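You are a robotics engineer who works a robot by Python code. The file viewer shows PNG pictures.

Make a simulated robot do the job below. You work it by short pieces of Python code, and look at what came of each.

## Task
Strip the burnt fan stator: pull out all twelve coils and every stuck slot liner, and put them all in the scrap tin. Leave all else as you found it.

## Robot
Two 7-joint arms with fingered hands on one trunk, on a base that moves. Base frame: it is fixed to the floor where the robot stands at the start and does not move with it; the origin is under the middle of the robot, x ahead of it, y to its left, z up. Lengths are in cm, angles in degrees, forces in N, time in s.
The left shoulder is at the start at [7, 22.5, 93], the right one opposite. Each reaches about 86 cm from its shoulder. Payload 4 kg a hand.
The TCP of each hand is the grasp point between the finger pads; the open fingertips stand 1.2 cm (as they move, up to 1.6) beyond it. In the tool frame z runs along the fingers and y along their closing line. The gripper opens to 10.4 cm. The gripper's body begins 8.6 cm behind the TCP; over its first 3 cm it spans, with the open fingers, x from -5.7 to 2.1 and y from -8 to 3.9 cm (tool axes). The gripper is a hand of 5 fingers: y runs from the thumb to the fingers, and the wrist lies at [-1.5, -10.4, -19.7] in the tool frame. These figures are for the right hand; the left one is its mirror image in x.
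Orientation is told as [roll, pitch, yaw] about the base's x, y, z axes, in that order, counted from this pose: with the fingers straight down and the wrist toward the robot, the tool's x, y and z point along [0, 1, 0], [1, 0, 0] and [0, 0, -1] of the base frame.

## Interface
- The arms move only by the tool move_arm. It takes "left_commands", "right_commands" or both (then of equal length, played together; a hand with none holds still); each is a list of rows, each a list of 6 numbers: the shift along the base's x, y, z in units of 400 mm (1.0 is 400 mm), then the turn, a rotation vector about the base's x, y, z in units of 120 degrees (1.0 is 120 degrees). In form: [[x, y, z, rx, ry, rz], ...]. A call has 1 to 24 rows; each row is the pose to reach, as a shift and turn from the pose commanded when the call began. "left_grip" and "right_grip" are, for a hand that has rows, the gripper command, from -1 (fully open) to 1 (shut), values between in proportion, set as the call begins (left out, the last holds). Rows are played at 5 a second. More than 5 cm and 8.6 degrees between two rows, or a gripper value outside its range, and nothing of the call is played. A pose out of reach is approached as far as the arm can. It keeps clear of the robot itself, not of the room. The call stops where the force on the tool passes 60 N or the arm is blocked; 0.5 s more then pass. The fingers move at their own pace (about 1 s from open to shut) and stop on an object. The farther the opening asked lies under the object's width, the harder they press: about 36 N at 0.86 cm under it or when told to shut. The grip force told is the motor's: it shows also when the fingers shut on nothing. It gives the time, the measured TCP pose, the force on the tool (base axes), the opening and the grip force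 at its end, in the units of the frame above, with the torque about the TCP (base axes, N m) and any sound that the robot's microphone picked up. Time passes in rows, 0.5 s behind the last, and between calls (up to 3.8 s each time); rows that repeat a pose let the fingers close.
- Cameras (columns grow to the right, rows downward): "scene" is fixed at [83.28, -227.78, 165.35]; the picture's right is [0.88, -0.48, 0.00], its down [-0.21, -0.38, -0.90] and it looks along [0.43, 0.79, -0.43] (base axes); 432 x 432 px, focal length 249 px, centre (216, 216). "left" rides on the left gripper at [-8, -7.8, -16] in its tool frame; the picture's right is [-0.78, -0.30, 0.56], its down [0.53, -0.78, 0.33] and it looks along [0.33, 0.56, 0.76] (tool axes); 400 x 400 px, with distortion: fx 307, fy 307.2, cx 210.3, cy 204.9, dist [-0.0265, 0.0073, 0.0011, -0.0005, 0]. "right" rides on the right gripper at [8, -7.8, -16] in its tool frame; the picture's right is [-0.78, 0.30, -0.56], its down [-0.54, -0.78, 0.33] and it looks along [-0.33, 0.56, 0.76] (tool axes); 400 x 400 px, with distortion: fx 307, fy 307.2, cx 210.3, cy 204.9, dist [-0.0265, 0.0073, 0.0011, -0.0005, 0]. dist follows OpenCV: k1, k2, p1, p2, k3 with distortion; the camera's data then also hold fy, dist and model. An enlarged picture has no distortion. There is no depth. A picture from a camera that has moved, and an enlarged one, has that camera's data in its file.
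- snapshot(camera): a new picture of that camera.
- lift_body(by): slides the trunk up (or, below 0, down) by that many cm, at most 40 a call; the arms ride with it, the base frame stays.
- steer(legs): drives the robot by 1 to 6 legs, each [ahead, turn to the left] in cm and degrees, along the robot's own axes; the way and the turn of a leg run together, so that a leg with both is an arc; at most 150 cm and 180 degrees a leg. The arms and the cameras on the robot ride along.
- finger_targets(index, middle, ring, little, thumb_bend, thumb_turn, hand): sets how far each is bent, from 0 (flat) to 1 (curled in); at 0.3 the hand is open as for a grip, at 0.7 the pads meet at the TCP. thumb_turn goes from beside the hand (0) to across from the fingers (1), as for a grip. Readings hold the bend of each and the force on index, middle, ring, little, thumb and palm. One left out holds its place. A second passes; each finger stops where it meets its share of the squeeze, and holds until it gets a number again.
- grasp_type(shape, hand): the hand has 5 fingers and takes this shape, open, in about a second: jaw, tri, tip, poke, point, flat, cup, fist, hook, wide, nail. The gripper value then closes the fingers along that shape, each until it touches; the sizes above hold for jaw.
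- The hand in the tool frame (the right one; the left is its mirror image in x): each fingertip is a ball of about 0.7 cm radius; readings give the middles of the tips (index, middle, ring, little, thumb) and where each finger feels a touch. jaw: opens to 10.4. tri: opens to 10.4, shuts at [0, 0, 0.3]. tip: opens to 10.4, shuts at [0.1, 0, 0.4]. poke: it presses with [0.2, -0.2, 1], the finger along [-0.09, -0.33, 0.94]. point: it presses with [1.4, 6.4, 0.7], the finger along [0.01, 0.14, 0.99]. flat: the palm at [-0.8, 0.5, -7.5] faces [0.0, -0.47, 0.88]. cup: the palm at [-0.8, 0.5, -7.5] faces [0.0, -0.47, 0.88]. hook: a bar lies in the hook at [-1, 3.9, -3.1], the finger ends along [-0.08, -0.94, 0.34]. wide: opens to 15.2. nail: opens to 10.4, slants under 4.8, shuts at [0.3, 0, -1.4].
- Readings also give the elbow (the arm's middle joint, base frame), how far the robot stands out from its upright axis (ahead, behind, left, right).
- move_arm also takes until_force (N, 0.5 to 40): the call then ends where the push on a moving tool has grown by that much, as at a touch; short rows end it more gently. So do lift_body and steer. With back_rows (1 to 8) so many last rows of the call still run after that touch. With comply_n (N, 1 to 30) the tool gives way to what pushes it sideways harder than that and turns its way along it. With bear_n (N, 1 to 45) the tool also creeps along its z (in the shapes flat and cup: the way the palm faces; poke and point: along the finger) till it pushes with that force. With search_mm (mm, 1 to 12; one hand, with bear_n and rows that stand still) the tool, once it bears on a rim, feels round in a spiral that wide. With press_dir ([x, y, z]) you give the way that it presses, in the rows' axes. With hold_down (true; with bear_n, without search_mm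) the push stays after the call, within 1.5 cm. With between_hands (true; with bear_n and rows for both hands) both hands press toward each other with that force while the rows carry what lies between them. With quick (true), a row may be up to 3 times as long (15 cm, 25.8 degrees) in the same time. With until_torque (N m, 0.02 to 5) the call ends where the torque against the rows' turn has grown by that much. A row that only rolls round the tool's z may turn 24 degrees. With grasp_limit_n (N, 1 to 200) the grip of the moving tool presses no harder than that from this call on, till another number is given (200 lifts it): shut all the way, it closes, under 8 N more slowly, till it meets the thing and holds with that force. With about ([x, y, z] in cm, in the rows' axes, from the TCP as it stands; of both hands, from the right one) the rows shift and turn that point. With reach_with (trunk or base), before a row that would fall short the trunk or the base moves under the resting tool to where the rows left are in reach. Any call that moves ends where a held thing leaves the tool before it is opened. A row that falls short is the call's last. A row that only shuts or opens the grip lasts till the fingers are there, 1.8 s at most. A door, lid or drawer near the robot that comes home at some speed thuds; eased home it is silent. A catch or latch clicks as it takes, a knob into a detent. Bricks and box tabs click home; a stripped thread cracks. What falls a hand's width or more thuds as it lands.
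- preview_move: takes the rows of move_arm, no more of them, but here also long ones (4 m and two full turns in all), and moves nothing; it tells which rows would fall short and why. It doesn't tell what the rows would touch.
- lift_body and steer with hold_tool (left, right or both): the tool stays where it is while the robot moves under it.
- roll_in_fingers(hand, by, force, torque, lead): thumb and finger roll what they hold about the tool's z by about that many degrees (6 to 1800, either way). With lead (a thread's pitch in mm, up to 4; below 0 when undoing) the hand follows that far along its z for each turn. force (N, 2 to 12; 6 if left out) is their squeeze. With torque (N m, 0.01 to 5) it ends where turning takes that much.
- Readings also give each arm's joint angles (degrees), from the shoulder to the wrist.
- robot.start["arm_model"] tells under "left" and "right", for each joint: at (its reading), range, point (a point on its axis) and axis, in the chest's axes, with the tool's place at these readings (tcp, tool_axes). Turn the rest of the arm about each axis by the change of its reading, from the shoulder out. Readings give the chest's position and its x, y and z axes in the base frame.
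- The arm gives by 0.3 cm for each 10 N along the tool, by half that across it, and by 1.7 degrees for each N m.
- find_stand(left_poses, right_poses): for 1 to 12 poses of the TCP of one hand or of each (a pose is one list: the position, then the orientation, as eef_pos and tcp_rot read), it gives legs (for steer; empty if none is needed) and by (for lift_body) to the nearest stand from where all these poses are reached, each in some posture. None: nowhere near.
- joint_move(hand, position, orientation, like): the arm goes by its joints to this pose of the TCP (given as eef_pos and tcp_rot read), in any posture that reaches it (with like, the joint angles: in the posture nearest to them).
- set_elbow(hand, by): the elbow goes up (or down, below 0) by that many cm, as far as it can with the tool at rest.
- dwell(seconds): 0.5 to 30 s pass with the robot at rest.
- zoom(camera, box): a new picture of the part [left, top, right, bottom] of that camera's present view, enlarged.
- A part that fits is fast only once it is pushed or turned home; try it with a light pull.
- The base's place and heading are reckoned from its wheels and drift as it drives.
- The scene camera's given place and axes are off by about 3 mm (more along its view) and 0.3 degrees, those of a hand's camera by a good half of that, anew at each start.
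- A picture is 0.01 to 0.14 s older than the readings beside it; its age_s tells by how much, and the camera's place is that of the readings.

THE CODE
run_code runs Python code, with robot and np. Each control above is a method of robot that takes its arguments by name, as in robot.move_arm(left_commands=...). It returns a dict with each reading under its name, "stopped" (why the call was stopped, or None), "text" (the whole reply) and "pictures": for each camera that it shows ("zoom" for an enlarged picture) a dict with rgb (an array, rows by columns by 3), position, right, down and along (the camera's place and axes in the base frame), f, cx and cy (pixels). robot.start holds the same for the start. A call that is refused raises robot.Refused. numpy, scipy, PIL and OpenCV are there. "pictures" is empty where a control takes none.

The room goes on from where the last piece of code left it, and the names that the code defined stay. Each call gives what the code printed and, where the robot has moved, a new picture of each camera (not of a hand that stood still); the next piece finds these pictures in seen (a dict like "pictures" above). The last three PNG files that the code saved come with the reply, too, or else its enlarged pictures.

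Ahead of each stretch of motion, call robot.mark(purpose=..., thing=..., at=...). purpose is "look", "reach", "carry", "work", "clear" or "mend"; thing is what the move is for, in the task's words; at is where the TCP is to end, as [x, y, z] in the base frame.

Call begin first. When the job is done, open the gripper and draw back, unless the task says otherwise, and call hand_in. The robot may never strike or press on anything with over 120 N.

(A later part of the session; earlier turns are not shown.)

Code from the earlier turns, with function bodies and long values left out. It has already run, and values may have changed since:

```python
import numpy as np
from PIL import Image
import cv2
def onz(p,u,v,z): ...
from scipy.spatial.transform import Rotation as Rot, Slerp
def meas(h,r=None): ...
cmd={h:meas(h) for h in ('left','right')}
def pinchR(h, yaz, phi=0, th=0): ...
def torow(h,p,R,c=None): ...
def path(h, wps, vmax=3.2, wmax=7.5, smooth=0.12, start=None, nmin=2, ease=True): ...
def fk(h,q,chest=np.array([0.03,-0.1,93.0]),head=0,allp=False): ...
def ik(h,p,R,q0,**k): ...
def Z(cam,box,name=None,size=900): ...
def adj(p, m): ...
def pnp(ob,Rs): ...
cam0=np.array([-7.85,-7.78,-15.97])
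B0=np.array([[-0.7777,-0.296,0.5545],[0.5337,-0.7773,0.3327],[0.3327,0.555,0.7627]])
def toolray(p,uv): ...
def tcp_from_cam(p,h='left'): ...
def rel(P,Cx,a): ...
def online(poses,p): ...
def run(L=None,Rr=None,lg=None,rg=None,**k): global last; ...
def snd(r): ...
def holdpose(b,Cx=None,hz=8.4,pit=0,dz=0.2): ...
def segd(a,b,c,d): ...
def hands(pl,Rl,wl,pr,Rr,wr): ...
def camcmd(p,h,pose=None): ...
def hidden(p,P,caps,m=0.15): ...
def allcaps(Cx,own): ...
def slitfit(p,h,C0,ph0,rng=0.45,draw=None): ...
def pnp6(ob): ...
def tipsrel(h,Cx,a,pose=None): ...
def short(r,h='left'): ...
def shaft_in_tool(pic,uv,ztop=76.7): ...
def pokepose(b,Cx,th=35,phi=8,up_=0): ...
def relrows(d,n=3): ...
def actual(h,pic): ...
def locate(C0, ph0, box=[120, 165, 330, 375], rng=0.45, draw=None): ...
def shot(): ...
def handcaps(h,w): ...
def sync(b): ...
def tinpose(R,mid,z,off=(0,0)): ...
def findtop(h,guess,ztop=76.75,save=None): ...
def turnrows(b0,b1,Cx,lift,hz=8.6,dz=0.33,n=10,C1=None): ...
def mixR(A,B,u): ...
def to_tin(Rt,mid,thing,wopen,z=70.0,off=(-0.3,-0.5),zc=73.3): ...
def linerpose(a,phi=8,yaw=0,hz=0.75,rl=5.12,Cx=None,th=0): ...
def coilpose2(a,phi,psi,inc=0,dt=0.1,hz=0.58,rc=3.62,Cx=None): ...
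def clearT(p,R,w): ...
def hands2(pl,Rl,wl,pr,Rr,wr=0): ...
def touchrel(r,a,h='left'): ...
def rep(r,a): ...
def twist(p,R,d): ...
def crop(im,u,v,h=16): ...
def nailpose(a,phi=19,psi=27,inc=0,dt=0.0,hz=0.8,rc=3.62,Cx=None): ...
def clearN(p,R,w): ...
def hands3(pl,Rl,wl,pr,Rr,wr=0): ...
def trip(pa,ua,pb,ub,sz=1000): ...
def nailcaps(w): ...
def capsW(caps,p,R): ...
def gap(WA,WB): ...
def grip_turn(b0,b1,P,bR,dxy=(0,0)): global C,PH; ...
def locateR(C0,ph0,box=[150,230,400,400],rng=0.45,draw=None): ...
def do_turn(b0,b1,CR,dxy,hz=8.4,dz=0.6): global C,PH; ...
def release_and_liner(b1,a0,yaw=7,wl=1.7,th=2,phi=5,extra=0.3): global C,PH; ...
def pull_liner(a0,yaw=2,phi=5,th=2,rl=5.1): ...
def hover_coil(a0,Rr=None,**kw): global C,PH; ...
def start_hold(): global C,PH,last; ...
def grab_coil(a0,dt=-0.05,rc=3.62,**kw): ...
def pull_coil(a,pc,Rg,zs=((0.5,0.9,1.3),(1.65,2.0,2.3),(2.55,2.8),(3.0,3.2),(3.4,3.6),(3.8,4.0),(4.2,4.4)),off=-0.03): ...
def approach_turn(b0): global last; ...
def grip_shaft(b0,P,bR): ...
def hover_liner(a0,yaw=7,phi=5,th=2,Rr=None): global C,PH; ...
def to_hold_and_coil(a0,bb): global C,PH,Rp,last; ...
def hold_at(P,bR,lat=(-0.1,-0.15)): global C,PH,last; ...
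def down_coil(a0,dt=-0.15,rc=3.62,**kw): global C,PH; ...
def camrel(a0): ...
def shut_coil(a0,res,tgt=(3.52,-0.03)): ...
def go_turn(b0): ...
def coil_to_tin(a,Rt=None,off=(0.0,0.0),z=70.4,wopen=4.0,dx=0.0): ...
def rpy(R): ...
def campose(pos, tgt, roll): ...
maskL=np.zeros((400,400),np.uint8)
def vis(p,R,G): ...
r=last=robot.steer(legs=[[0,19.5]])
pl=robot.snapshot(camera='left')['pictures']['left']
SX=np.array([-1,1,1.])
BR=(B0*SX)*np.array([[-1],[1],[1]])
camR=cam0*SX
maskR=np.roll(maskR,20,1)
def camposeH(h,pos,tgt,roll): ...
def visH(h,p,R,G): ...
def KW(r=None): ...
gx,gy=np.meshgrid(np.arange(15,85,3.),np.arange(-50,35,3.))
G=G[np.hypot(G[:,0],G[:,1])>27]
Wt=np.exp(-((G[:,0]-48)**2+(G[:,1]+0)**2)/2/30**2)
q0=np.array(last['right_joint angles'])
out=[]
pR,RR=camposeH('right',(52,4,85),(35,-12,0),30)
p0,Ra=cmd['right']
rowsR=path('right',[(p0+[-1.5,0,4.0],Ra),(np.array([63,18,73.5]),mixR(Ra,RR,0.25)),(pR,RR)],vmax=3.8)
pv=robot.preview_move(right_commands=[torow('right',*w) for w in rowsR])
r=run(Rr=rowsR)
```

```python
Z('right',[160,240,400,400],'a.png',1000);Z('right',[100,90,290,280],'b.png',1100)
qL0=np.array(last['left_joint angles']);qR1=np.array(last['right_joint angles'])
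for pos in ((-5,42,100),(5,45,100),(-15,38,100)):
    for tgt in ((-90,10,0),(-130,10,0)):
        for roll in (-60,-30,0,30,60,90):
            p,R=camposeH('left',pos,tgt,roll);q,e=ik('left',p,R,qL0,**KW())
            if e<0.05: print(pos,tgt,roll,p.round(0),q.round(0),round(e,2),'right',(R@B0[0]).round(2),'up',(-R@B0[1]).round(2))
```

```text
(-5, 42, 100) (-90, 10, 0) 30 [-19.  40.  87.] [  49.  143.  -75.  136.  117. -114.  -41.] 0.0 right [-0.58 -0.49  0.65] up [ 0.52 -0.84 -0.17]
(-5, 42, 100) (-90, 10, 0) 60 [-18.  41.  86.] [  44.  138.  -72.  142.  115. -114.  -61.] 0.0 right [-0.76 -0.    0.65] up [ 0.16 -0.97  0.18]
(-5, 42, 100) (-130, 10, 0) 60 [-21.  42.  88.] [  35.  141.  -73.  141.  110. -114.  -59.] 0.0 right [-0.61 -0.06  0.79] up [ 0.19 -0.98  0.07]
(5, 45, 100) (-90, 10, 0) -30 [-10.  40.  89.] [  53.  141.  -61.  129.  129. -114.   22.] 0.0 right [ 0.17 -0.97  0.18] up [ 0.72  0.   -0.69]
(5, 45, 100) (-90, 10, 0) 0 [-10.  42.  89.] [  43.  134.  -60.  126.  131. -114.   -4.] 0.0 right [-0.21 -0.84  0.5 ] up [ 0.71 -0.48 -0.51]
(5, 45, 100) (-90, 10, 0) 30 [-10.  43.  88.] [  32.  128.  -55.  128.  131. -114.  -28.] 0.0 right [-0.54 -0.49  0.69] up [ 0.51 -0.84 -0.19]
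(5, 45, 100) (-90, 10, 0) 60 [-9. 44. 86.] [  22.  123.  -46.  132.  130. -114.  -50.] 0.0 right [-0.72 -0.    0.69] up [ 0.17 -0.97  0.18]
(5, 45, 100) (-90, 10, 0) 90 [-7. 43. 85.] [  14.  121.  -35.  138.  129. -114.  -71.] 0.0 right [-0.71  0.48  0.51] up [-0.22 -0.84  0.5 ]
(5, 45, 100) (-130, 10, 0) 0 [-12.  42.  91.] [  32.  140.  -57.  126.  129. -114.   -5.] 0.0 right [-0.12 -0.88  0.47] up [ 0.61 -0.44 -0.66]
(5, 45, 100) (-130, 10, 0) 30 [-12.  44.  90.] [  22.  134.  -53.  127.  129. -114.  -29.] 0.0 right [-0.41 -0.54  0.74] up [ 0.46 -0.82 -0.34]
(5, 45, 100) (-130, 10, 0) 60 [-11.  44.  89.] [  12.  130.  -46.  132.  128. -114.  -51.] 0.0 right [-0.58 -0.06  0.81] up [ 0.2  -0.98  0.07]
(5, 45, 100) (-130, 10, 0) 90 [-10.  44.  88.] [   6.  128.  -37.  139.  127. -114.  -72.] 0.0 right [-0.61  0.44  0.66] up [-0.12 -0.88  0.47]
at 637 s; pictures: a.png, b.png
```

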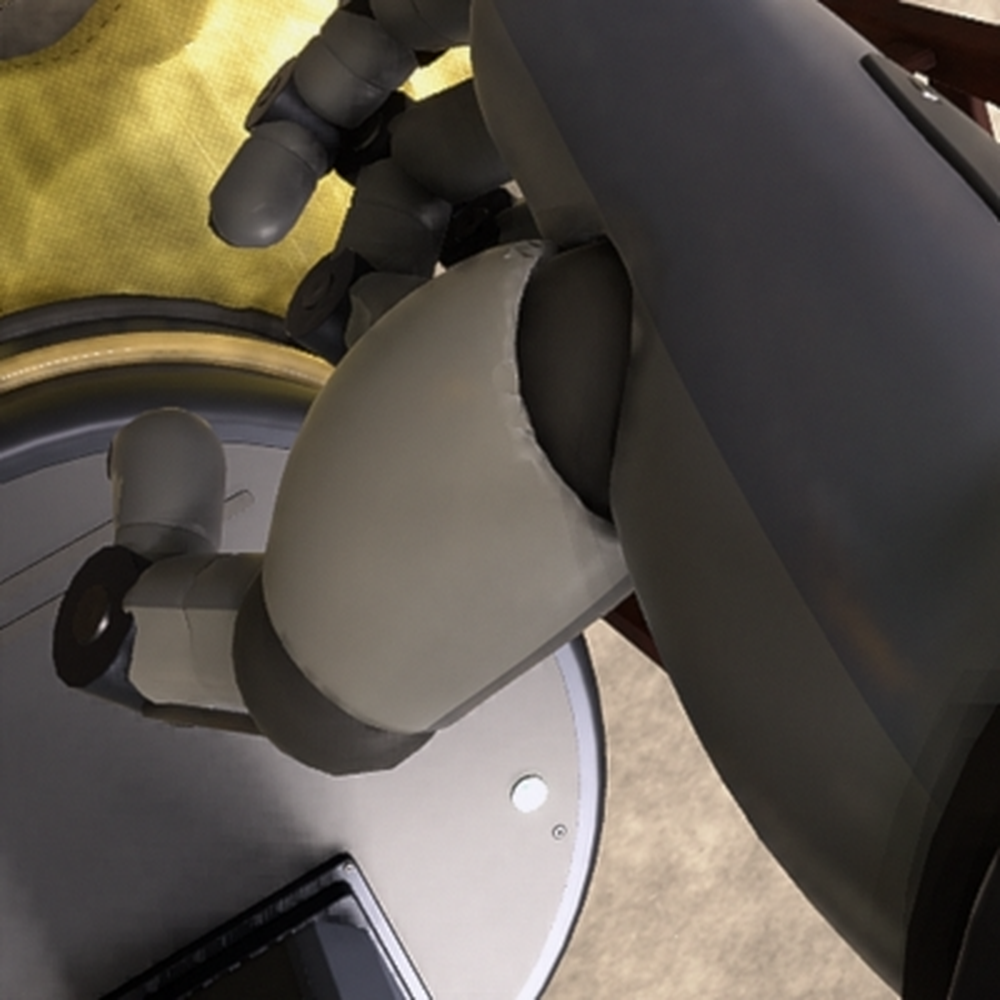

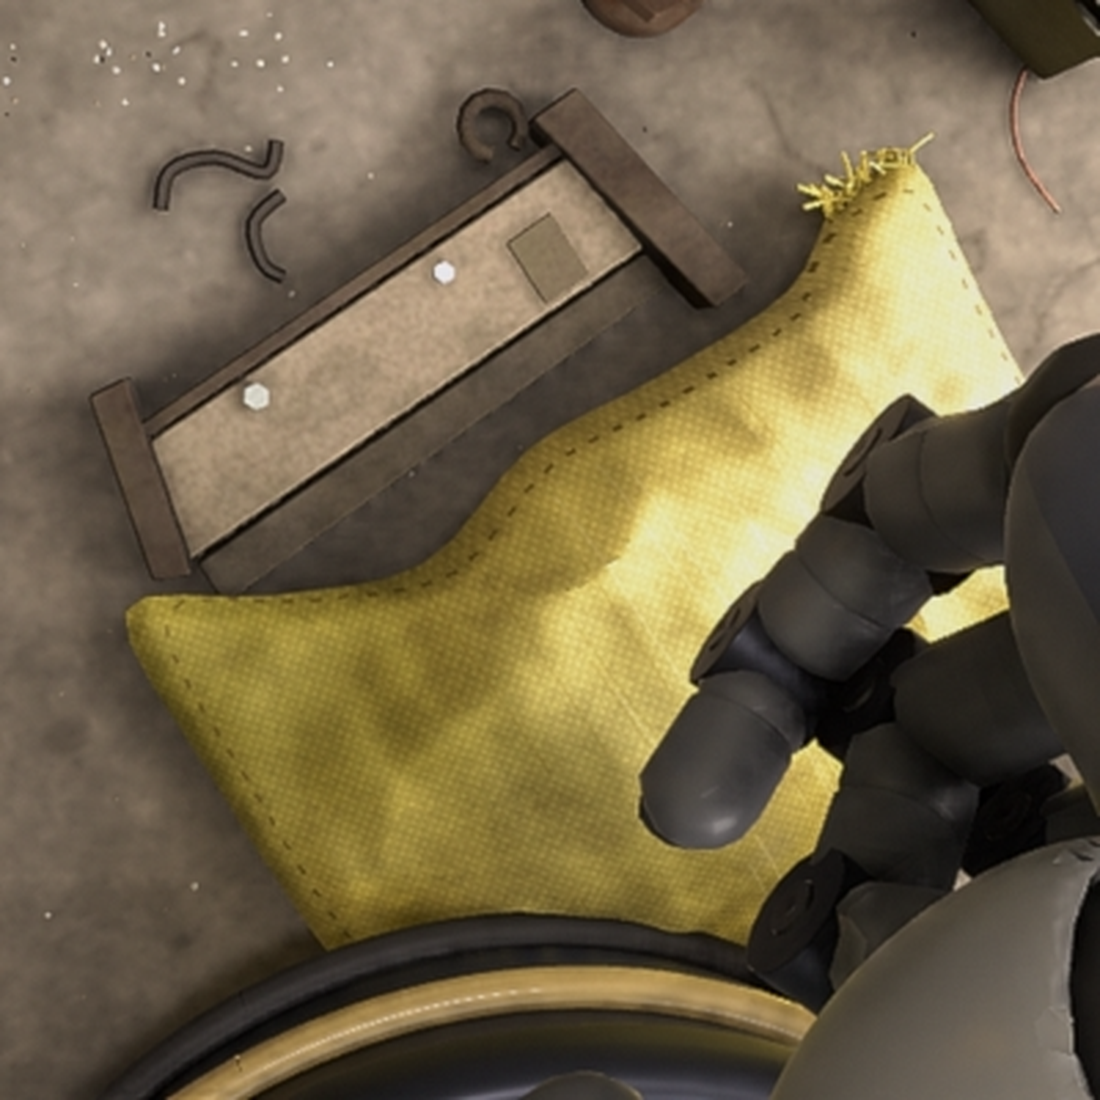

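```python
def ikpath(h,rows,q):
    worst=0
    for p,R in rows:
        q,e=ik(h,p,R,q,**KW());worst=max(worst,e)
    return q,worst
for h,s,qq,cands in (('left',1,qL0,((-10,62,85),(-20,55,88),(-5,66,88))),('right',-1,qR1,((25,-58,80),(10,-62,82),(35,-50,80)))):
    for pos in cands:
        for yaw,th in ((130,10),(150,10),(170,10)):
            R=pinchR(h,s*yaw,0,th);p=np.array(pos,float);p0,Ra=meas(h)
            wps=[(p,R)] if h=='left' else [(np.array([47,-28,74.]),mixR(Ra,R,0.4)),(p,R)]
            rows=path(h,wps,vmax=4.2,wmax=8.2,start=(p0,Ra));q,w=ikpath(h,rows,qq)
            B=B0 if h=='left' else BR;al=R@B[2]
            print(h,pos,yaw,len(rows),q.round(0),round(w,2),'look az',round(np.degrees(np.arctan2(al[1],al[0]))),'el',round(np.degrees(np.arcsin(al[2]))))
```

```text
left (-10, 62, 85) 130 16 [  76.  140.  -68.  135.   61. -104.  101.] 0.0 look az 156 el -41
left (-10, 62, 85) 150 18 [  65.  134.  -64.  129.   69. -114.  122.] 0.0 look az 176 el -41
left (-10, 62, 85) 170 20 [  48.  132.  -58.  120.   84. -114.  141.] 0.0 look az -164 el -41
left (-20, 55, 88) 130 16 [  88.  146.  -64.  132.   61. -114.   81.] 6.24 look az 156 el -41
left (-20, 55, 88) 150 18 [  68.  146.  -66.  131.   70. -114.  112.] 5.05 look az 176 el -41
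left (-20, 55, 88) 170 20 [  56.  146.  -66.  126.   81. -114.  132.] 3.47 look az -164 el -41
left (-5, 66, 88) 130 16 [  73.  127.  -60.  125.   61. -112.  101.] 0.0 look az 156 el -41
left (-5, 66, 88) 150 18 [  50.  126.  -49.  118.   75. -114.  123.] 0.0 look az 176 el -41
left (-5, 66, 88) 170 20 [  31.  127.  -42.  107.   89. -114.  139.] 0.0 look az -164 el -41
right (25, -58, 80) 130 18 [  56.  139.  -75.  124.   74. -104.  137.] 0.0 look az -156 el -41
right (25, -58, 80) 150 18 [  53.  133.  -74.  114.   86. -112.  151.] 0.0 look az -176 el -41
right (25, -58, 80) 170 19 [ 26. 135. -69. 103. 110. -98. 159.] 0.04 look az 164 el -41
right (10, -62, 82) 130 21 [  70.  146.  -86.  117.   62. -114.  119.] 6.65 look az -156 el -41
right (10, -62, 82) 150 21 [  65.  146.  -86.  112.   73. -114.  133.] 4.05 look az -176 el -41
right (10, -62, 82) 170 21 [  60.  146.  -87.  105.   85. -114.  145.] 1.78 look az 164 el -41
right (35, -50, 80) 130 17 [  40.  120.  -53.  122.   86. -114.  155.] 0.0 look az -156 el -41
right (35, -50, 80) 150 18 [  24.  122.  -46.  111.  102. -110.  166.] 0.04 look az -176 el -41
right (35, -50, 80) 170 19 [ 120.   84. -146.   71.   99. -114.  171.] 16.96 look az 164 el -41
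at 637 s; pictures: none, as the robot has not moved
```

```python
cmd['left']=meas('left');p0,Ra=cmd['left']
RL=pinchR('left',160,0,10);pL=np.array([-9,62,86.])
rowsL=path('left',[(np.array([6,57,83.]),mixR(Ra,RL,0.4)),(pL,RL)],vmax=4.2,wmax=8.0)
p0,Ra=cmd['right'];RR=pinchR('right',-138,0,10);pR=np.array([25,-56,80.])
rowsR=path('right',[(np.array([47,-28,74.]),mixR(Ra,RR,0.4)),(pR,RR)],vmax=4.2,wmax=8.0)
n=max(len(rowsL),len(rowsR));L_=rowsL+[rowsL[-1]]*(n-len(rowsL));R_=rowsR+[rowsR[-1]]*(n-len(rowsR))
pv=robot.preview_move(left_commands=[torow('left',*w) for w in L_],right_commands=[torow('right',*w) for w in R_]);print(n,pv['text'][:600])
```

```text
19 every row is in reach
left fingertips at the last pose, as now bent (base frame): [[-10.9, 62.9, 87.9], [-8.1, 60.8, 90.6], [-8.3, 59.1, 91.5], [-8.4, 58.0, 92.1], [-6.4, 61.2, 87.1]]
right fingertips at the last pose, as now bent (base frame): [[23.6, -57.3, 81.7], [25.2, -54.5, 84.7], [24.5, -52.9, 85.4], [23.8, -51.9, 86.0], [26.9, -54.4, 81.2]]
at 637 s; pictures: scene
```

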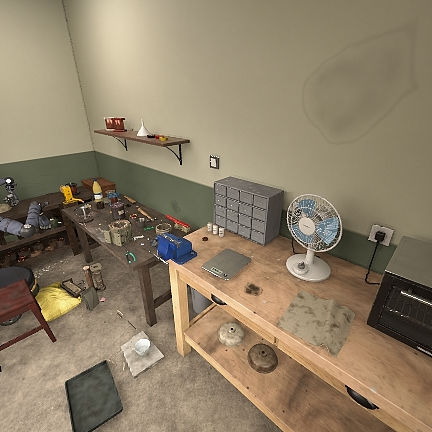

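```python
robot.mark(purpose='look',thing='the coil that fell to the floor',at=list(pL))
r=run(L=rowsL,Rr=rowsR);short(r);short(r,'right');print(r['left_joint angles'],r['right_joint angles'])
Z('left',[0,0,400,400],'a.png',1000);Z('right',[0,0,400,400],'b.png',1000);
```

```text
642.3 None z [-8.91, 62.0, 86.0] F [0.0, 0.8, 0.0] w 3.42 tips [-0.23, 2.42, -1.39] [-0.05, -2.44, -1.51] ff 0.0 0.0 touch [] | R [0.6, -0.4, 0.9] [25.04, -55.95, 80.26]
642.3 None z [25.04, -55.95, 80.26] F [0.6, -0.4, 0.9] w 2.82 tips [0.19, 2.11, -1.34] [0.2, -2.19, -1.52] ff 0.0 0.1 touch [] | R [0.6, -0.4, 0.9] [25.04, -55.95, 80.26]
[41.9, 136.5, -53.6, 123.5, 84.5, -105.4, 134.4] [39.5, 140.6, -70.3, 124.0, 87.0, -96.4, 147.4]
at 642 s; pictures: scene, right, left, a.png, b.png
```

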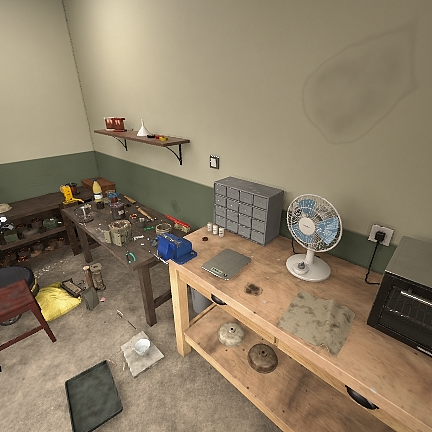

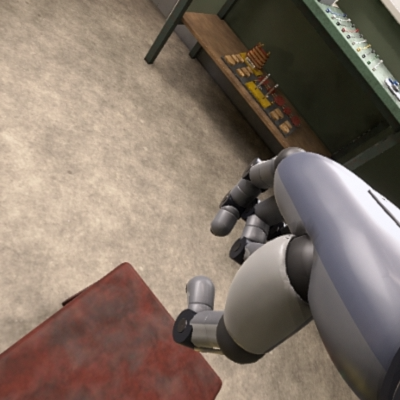

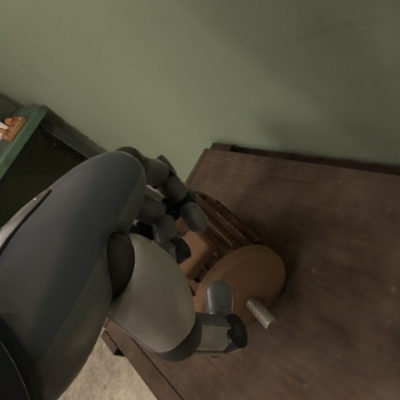

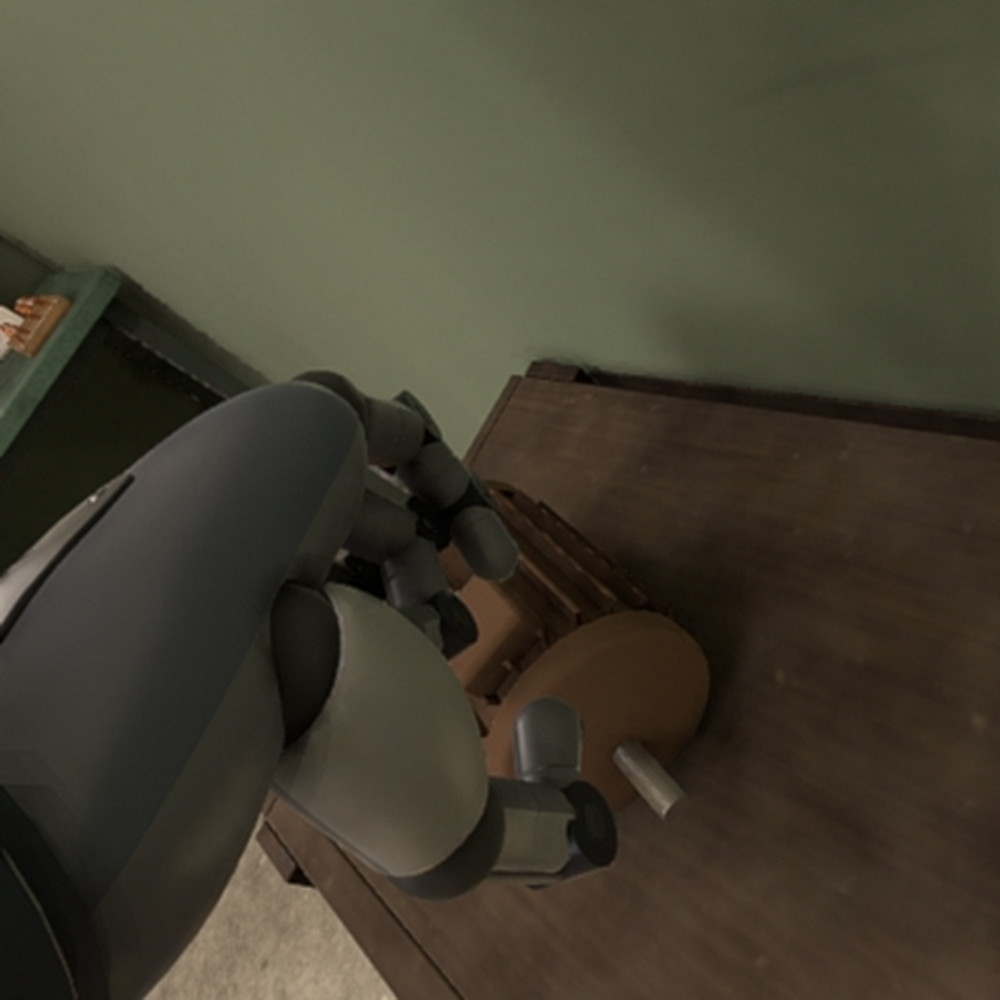

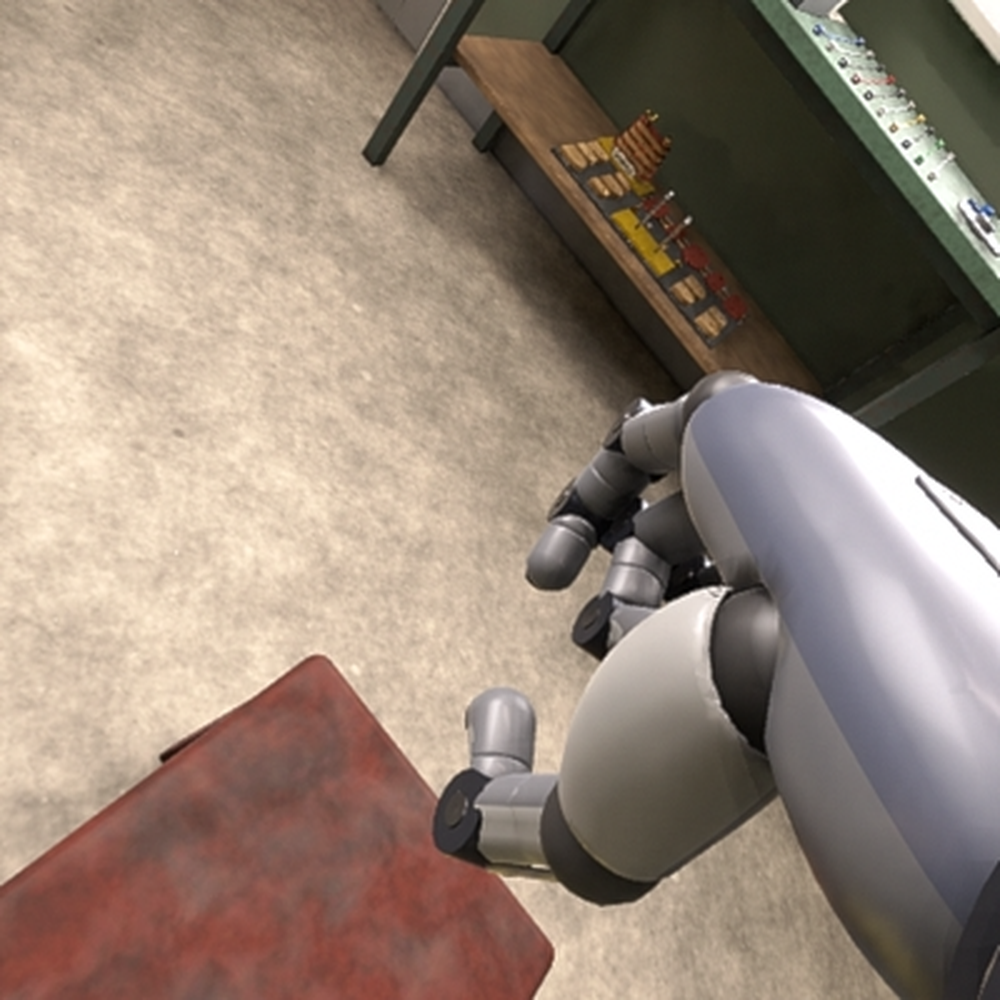

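```python
VIEWS=[]
def addview(h):
    p=Z(h,[0,0,400,400]);VIEWS.append((h,p));return p
def floormap(views,c=(0,0),half=160,n=960,name='a.png'):
    out=np.zeros((n,n,3),np.uint8);t=np.linspace(half,-half,n);X,Y=np.meshgrid(c[0]+t,c[1]+t,indexing='ij');P=np.stack([X.ravel(),Y.ravel(),0*X.ravel()],1)
    for h,p in views:
        d=(P-p['position'])@np.array([p['right'],p['down'],p['along']]).T;u=p['cx']+p['f']*d[:,0]/d[:,2];v=p['cy']+p['f']*d[:,1]/d[:,2];N=p['rgb'].shape[0]
        ok=(d[:,2]>1)&(u>0)&(u<N-1)&(v>0)&(v<N-1)
        if h!='scene':
            M=maskL if h=='left' else maskR;ok[ok]=M[(v[ok]*400/N).astype(int),(u[ok]*400/N).astype(int)]==0
        o=out.reshape(-1,3);o[ok]=p['rgb'][v[ok].round().astype(int),u[ok].round().astype(int)]
    k=n/2/half
    for g_ in range(-400,401,40):
        i=int((half-(g_-c[0]))*k);j=int((half-(g_-c[1]))*k)
        cv2.line(out,(0,i),(n,i),(0,160,0),1);cv2.line(out,(j,0),(j,n),(0,160,0),1);cv2.putText(out,'x%d'%g_,(2,i-3),0,0.45,(255,255,0),1);cv2.putText(out,'y%d'%g_,(j+2,12),0,0.45,(255,255,0),1)
    b=last['robot x, y, heading'];cv2.circle(out,(int((half-(b[1]-c[1]))*k),int((half-(b[0]-c[0]))*k)),int(27*k),(255,0,0),1)
    Image.fromarray(out).save(name)
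addview('right');addview('left');floormap(VIEWS[::-1],c=(-40,-40))
Z('right',[0,0,200,200],'b.png',1000);Z('right',[0,130,220,350],'c.png',1000);
```

```text
at 642 s; pictures: a.png, b.png, c.png
```

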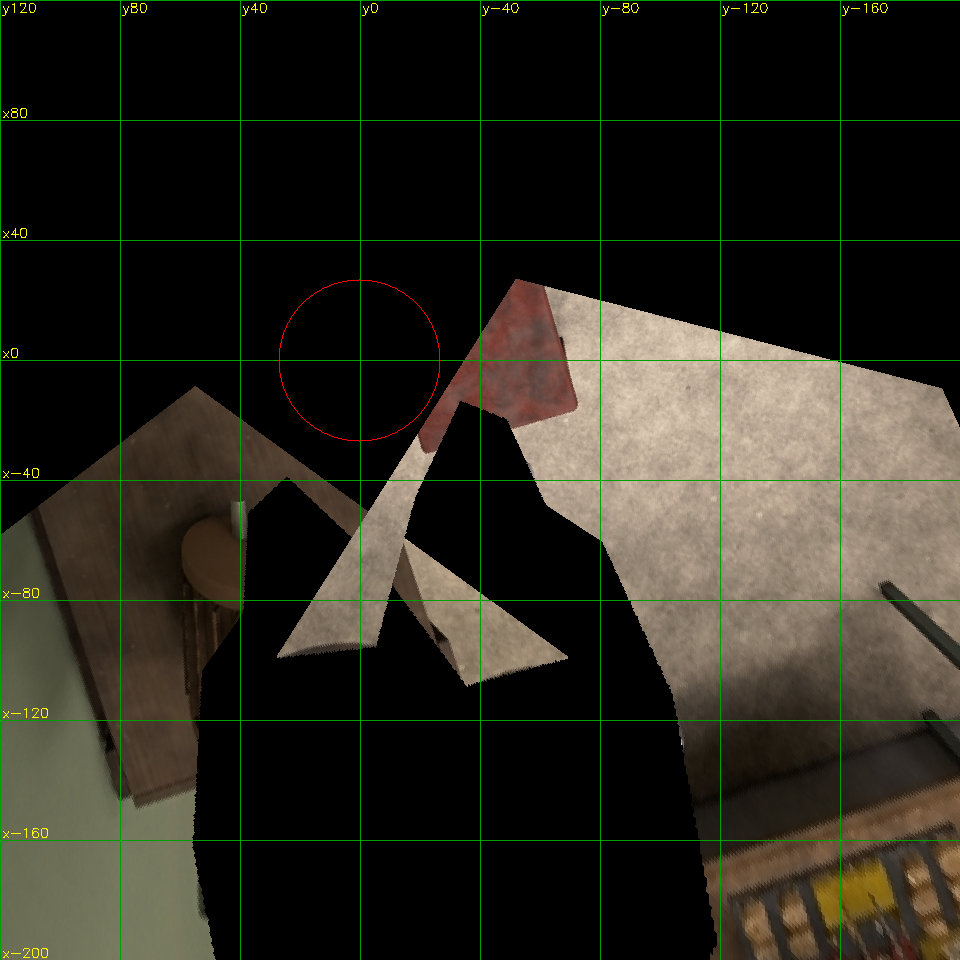

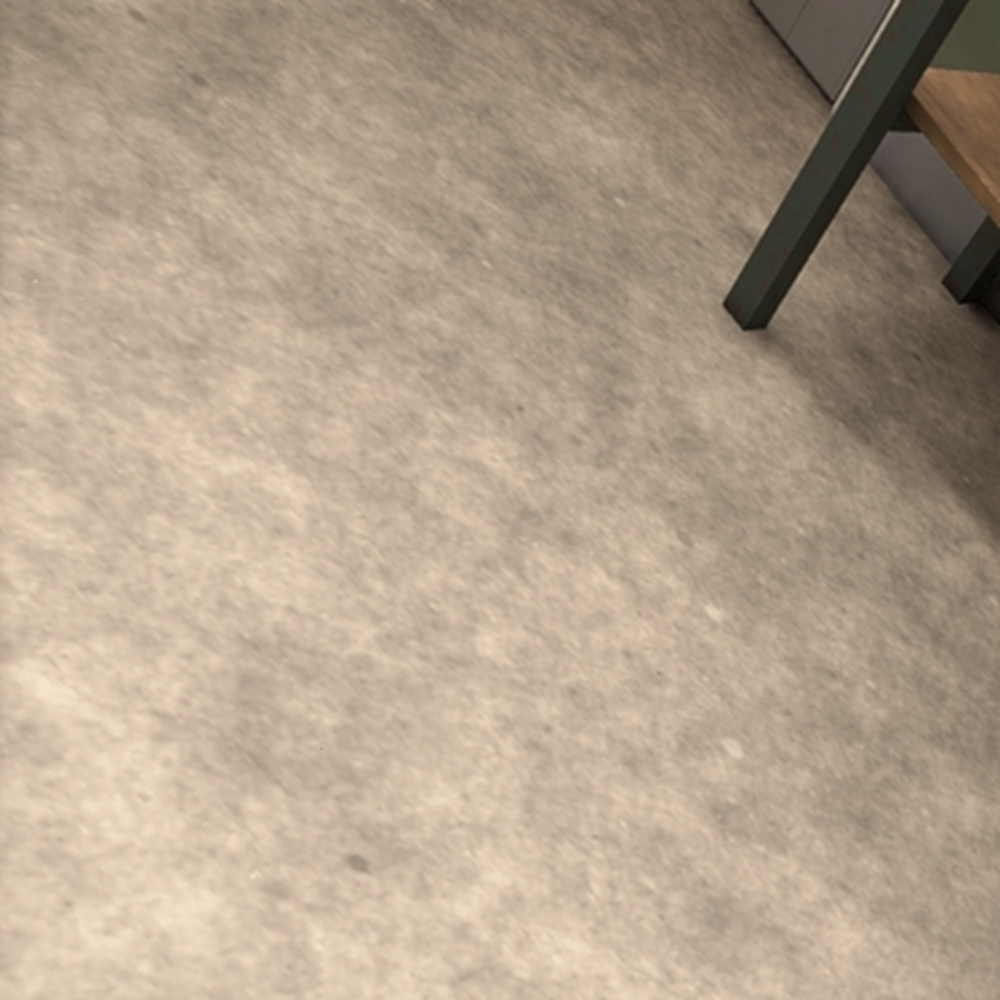

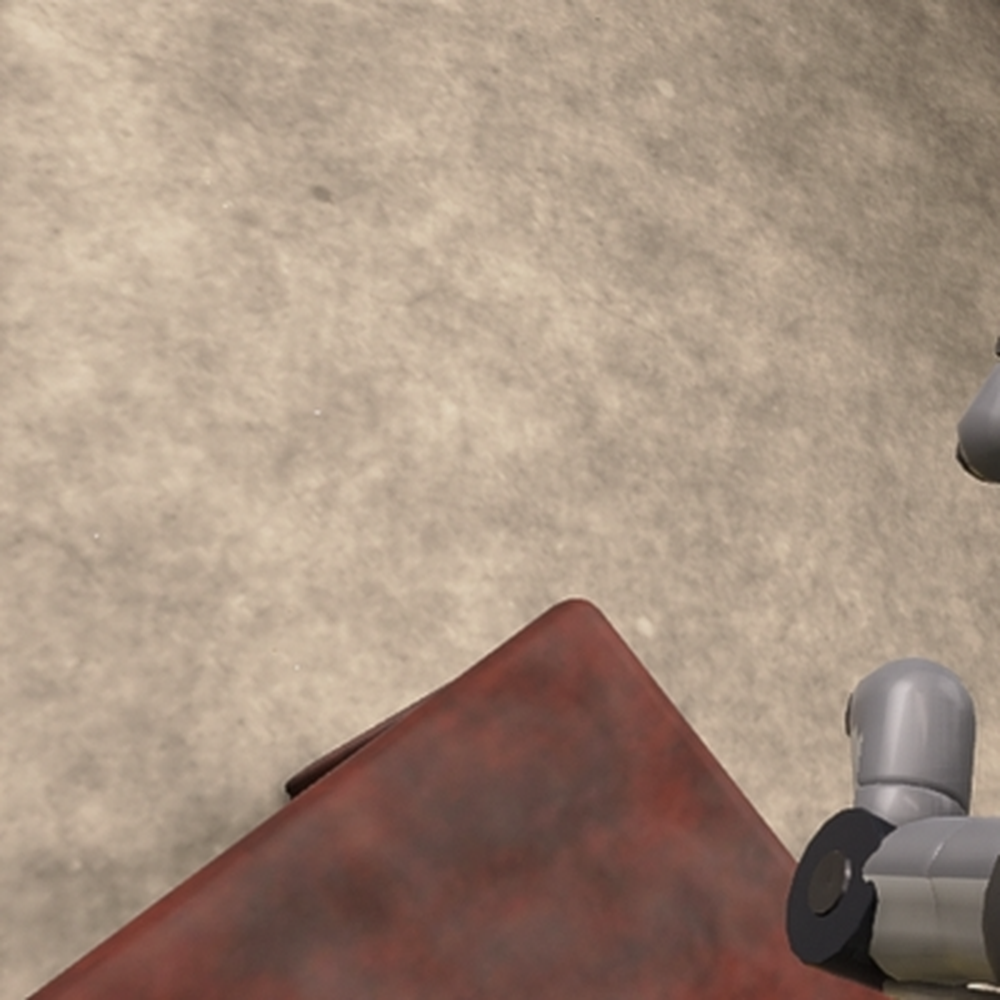

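```python
robot.mark(purpose='look',thing='the coil that fell to the floor',at=[-22,-57,80])
r=last=robot.steer(legs=[[0,-45]]);print(r['stopped'],r['robot x, y, heading'],r['left_eef_pos'],r['right_eef_pos'])
addview('right');addview('left');floormap([v for v in VIEWS if v[0]=='right'],c=(-40,-40))
Z('right',[0,0,400,400],'b.png',1100);Z('left',[0,0,400,400],'c.png',1000);
```

```text
None [0.12, -0.03, -25.9] [38.15, 49.76, 86.04] [-22.45, -57.02, 80.23]
at 645 s; pictures: scene, right, left, a.png, b.png, c.png
```

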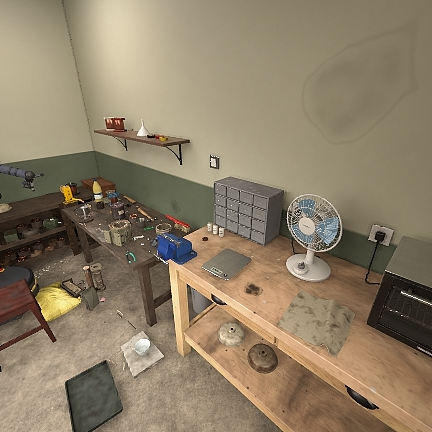

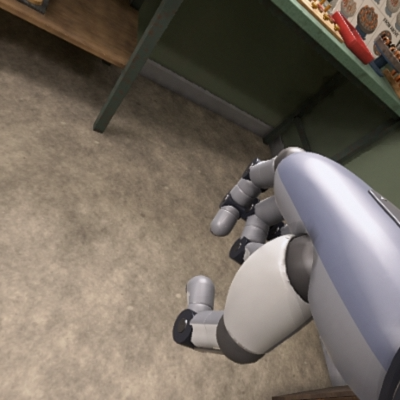

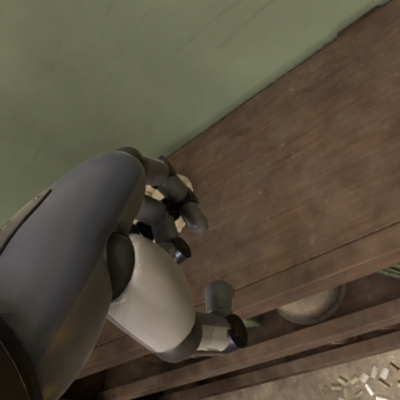

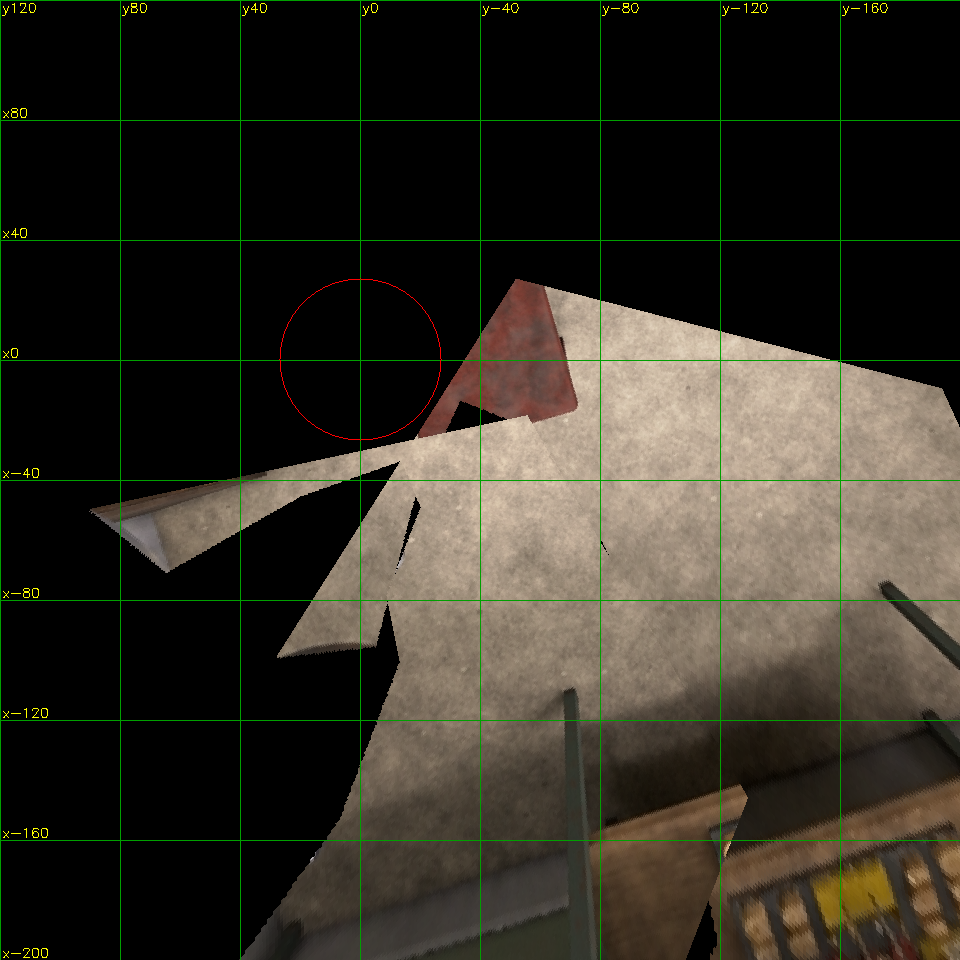

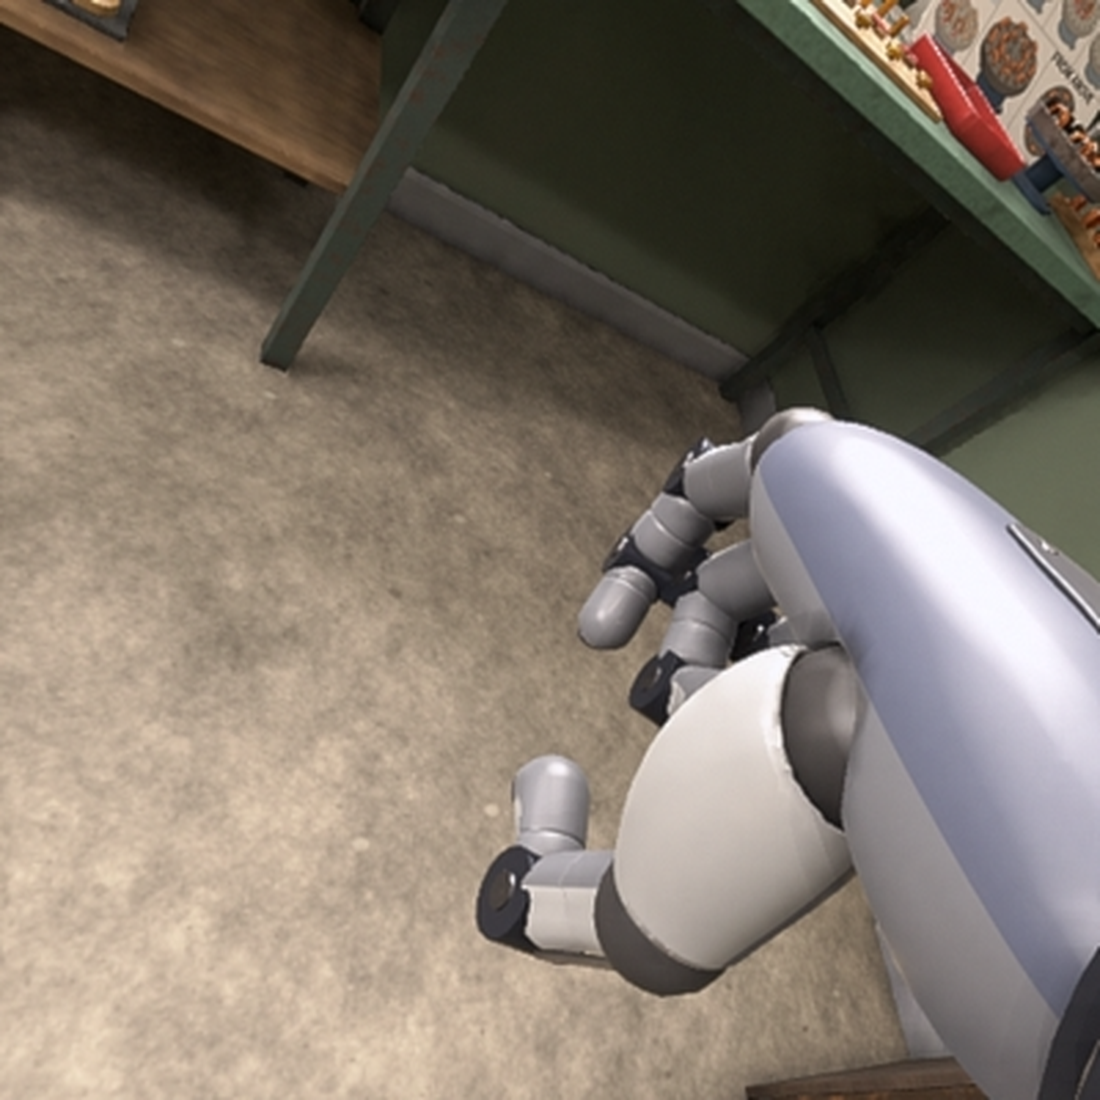

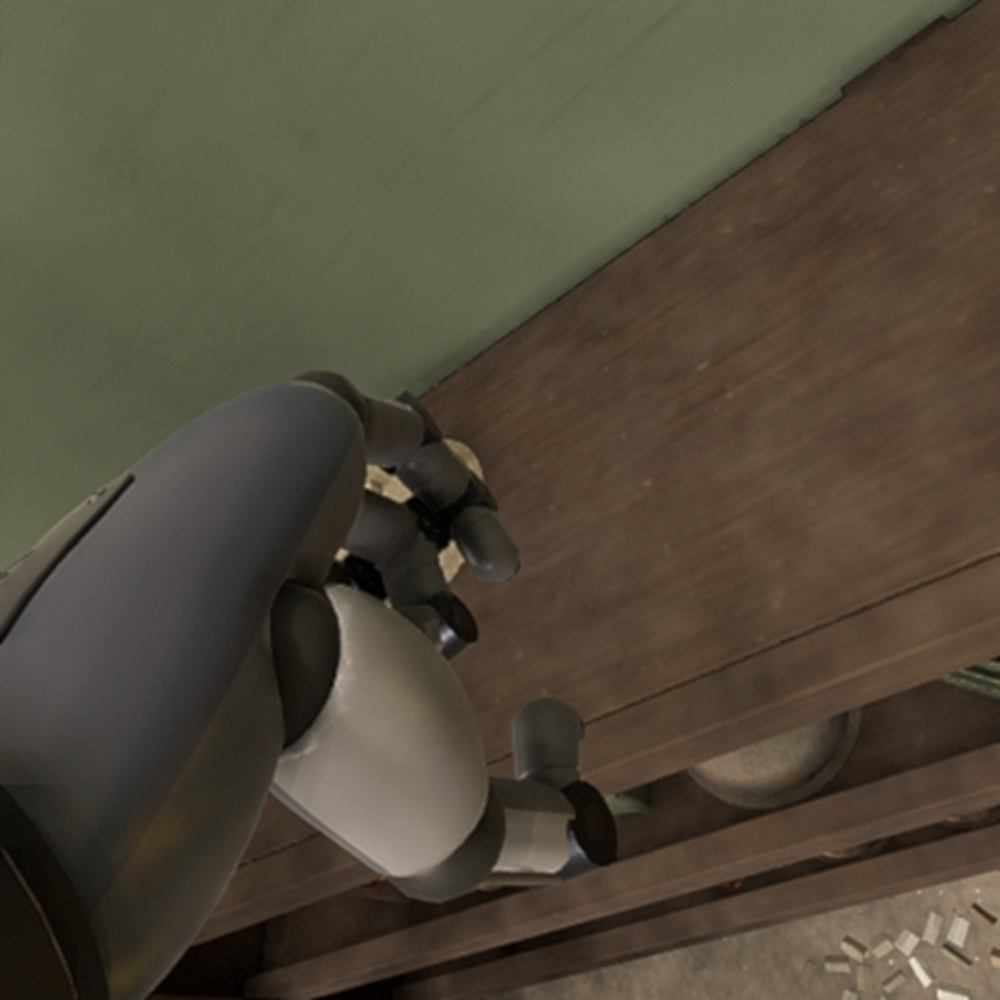

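```python
def toW(p,R,r=None):
    x,y,hd=(r or last)['robot x, y, heading'];Rz=Rot.from_euler('z',hd,degrees=True).as_matrix();return Rz@np.array(p,float)+[x,y,0],Rz@R
cmd['left']=meas('left');cmd['right']=meas('right')
pR,RR=toW(*camposeH('right',(50,-14,86),(48,-32,0),0));pL,RL=toW(*camposeH('left',(50,16,86),(50,34,0),0))
qL0=np.array(last['left_joint angles']);qR1=np.array(last['right_joint angles'])
p0,Ra=cmd['left'];rowsL=path('left',[(toW((33,42,82),Ra)[0],mixR(Ra,RL,0.5)),(pL,RL)],vmax=4.2,wmax=8.2)
p0,Ra=cmd['right'];rowsR=path('right',[(toW((33,-42,77),Ra)[0],mixR(Ra,RR,0.5)),(pR,RR)],vmax=4.2,wmax=8.2)
print(len(rowsL),len(rowsR),pL,pR,ikpath('left',rowsL,qL0),ikpath('right',rowsR,qR1))
n=max(len(rowsL),len(rowsR));L_=rowsL+[rowsL[-1]]*(n-len(rowsL));R_=rowsR+[rowsR[-1]]*(n-len(rowsR))
pv=robot.preview_move(left_commands=[torow('left',*w) for w in L_],right_commands=[torow('right',*w) for w in R_]);print(n,pv['text'][:600])
```

```text
19 21 [51.23270435 -1.60203296 67.50823736] [ 33.45551371 -37.21434782  67.58594455] (array([-61.78250606, 135.69275596,  41.38244877, 105.64791184,
       105.89074036, -50.64461662,  57.45671703]), np.float64(0.0009764845579231834)) (array([-63.86914538, 137.2494212 ,  44.70659296, 105.93902952,
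       105.36384447, -52.49801191,  60.93830573]), np.float64(0.0019668002899466156))
21 every row is in reach
left fingertips at the last pose, as now bent (base frame): [[53.8, -2.6, 67.3], [53.8, -0.9, 71.4], [54.5, 0.7, 72.1], [55.1, 1.7, 72.5], [50.1, -1.0, 70.1]]
right fingertips at the last pose, as now bent (base frame): [[35.6, -38.5, 67.4], [34.6, -39.7, 71.5], [33.7, -41.2, 72.1], [33.2, -42.4, 72.6], [32.6, -36.7, 70.1]]
at 645 s; pictures: scene
```

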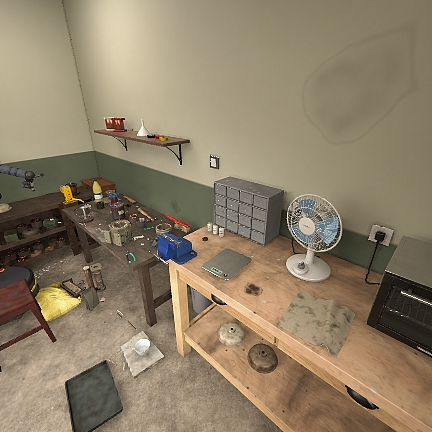

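```python
robot.mark(purpose='look',thing='the coil that fell to the floor',at=list(pR))
r=run(L=rowsL,Rr=rowsR);short(r);short(r,'right');print(r['left_joint angles'],r['right_joint angles'],r['left_elbow'],r['right_elbow'])
addview('right');addview('left')
Z('right',[0,0,400,400],'b.png',1100);Z('left',[0,0,400,400],'c.png',1100);
```

```text
649.4 None z [51.13, -1.53, 67.34] F [0.3, -1.2, -0.6] w 3.42 tips [-0.23, 2.42, -1.39] [-0.05, -2.44, -1.51] ff 0.0 0.1 touch [] | R [-0.4, 0.9, -0.5] [33.42, -37.05, 67.69]
649.4 None z [33.42, -37.05, 67.69] F [-0.4, 0.9, -0.5] w 2.82 tips [0.19, 2.11, -1.34] [0.2, -2.19, -1.52] ff 0.0 0.0 touch [] | R [-0.4, 0.9, -0.5] [33.42, -37.05, 67.69]
[-60.6, 136.6, 39.4, 106.2, 106.4, -49.1, 57.8] [-62.5, 138.2, 42.7, 106.4, 106.2, -51.0, 61.2] [45.61, 26.77, 105.4] [7.95, -52.33, 104.87]
at 649 s; pictures: scene, right, left, b.png, c.png
```

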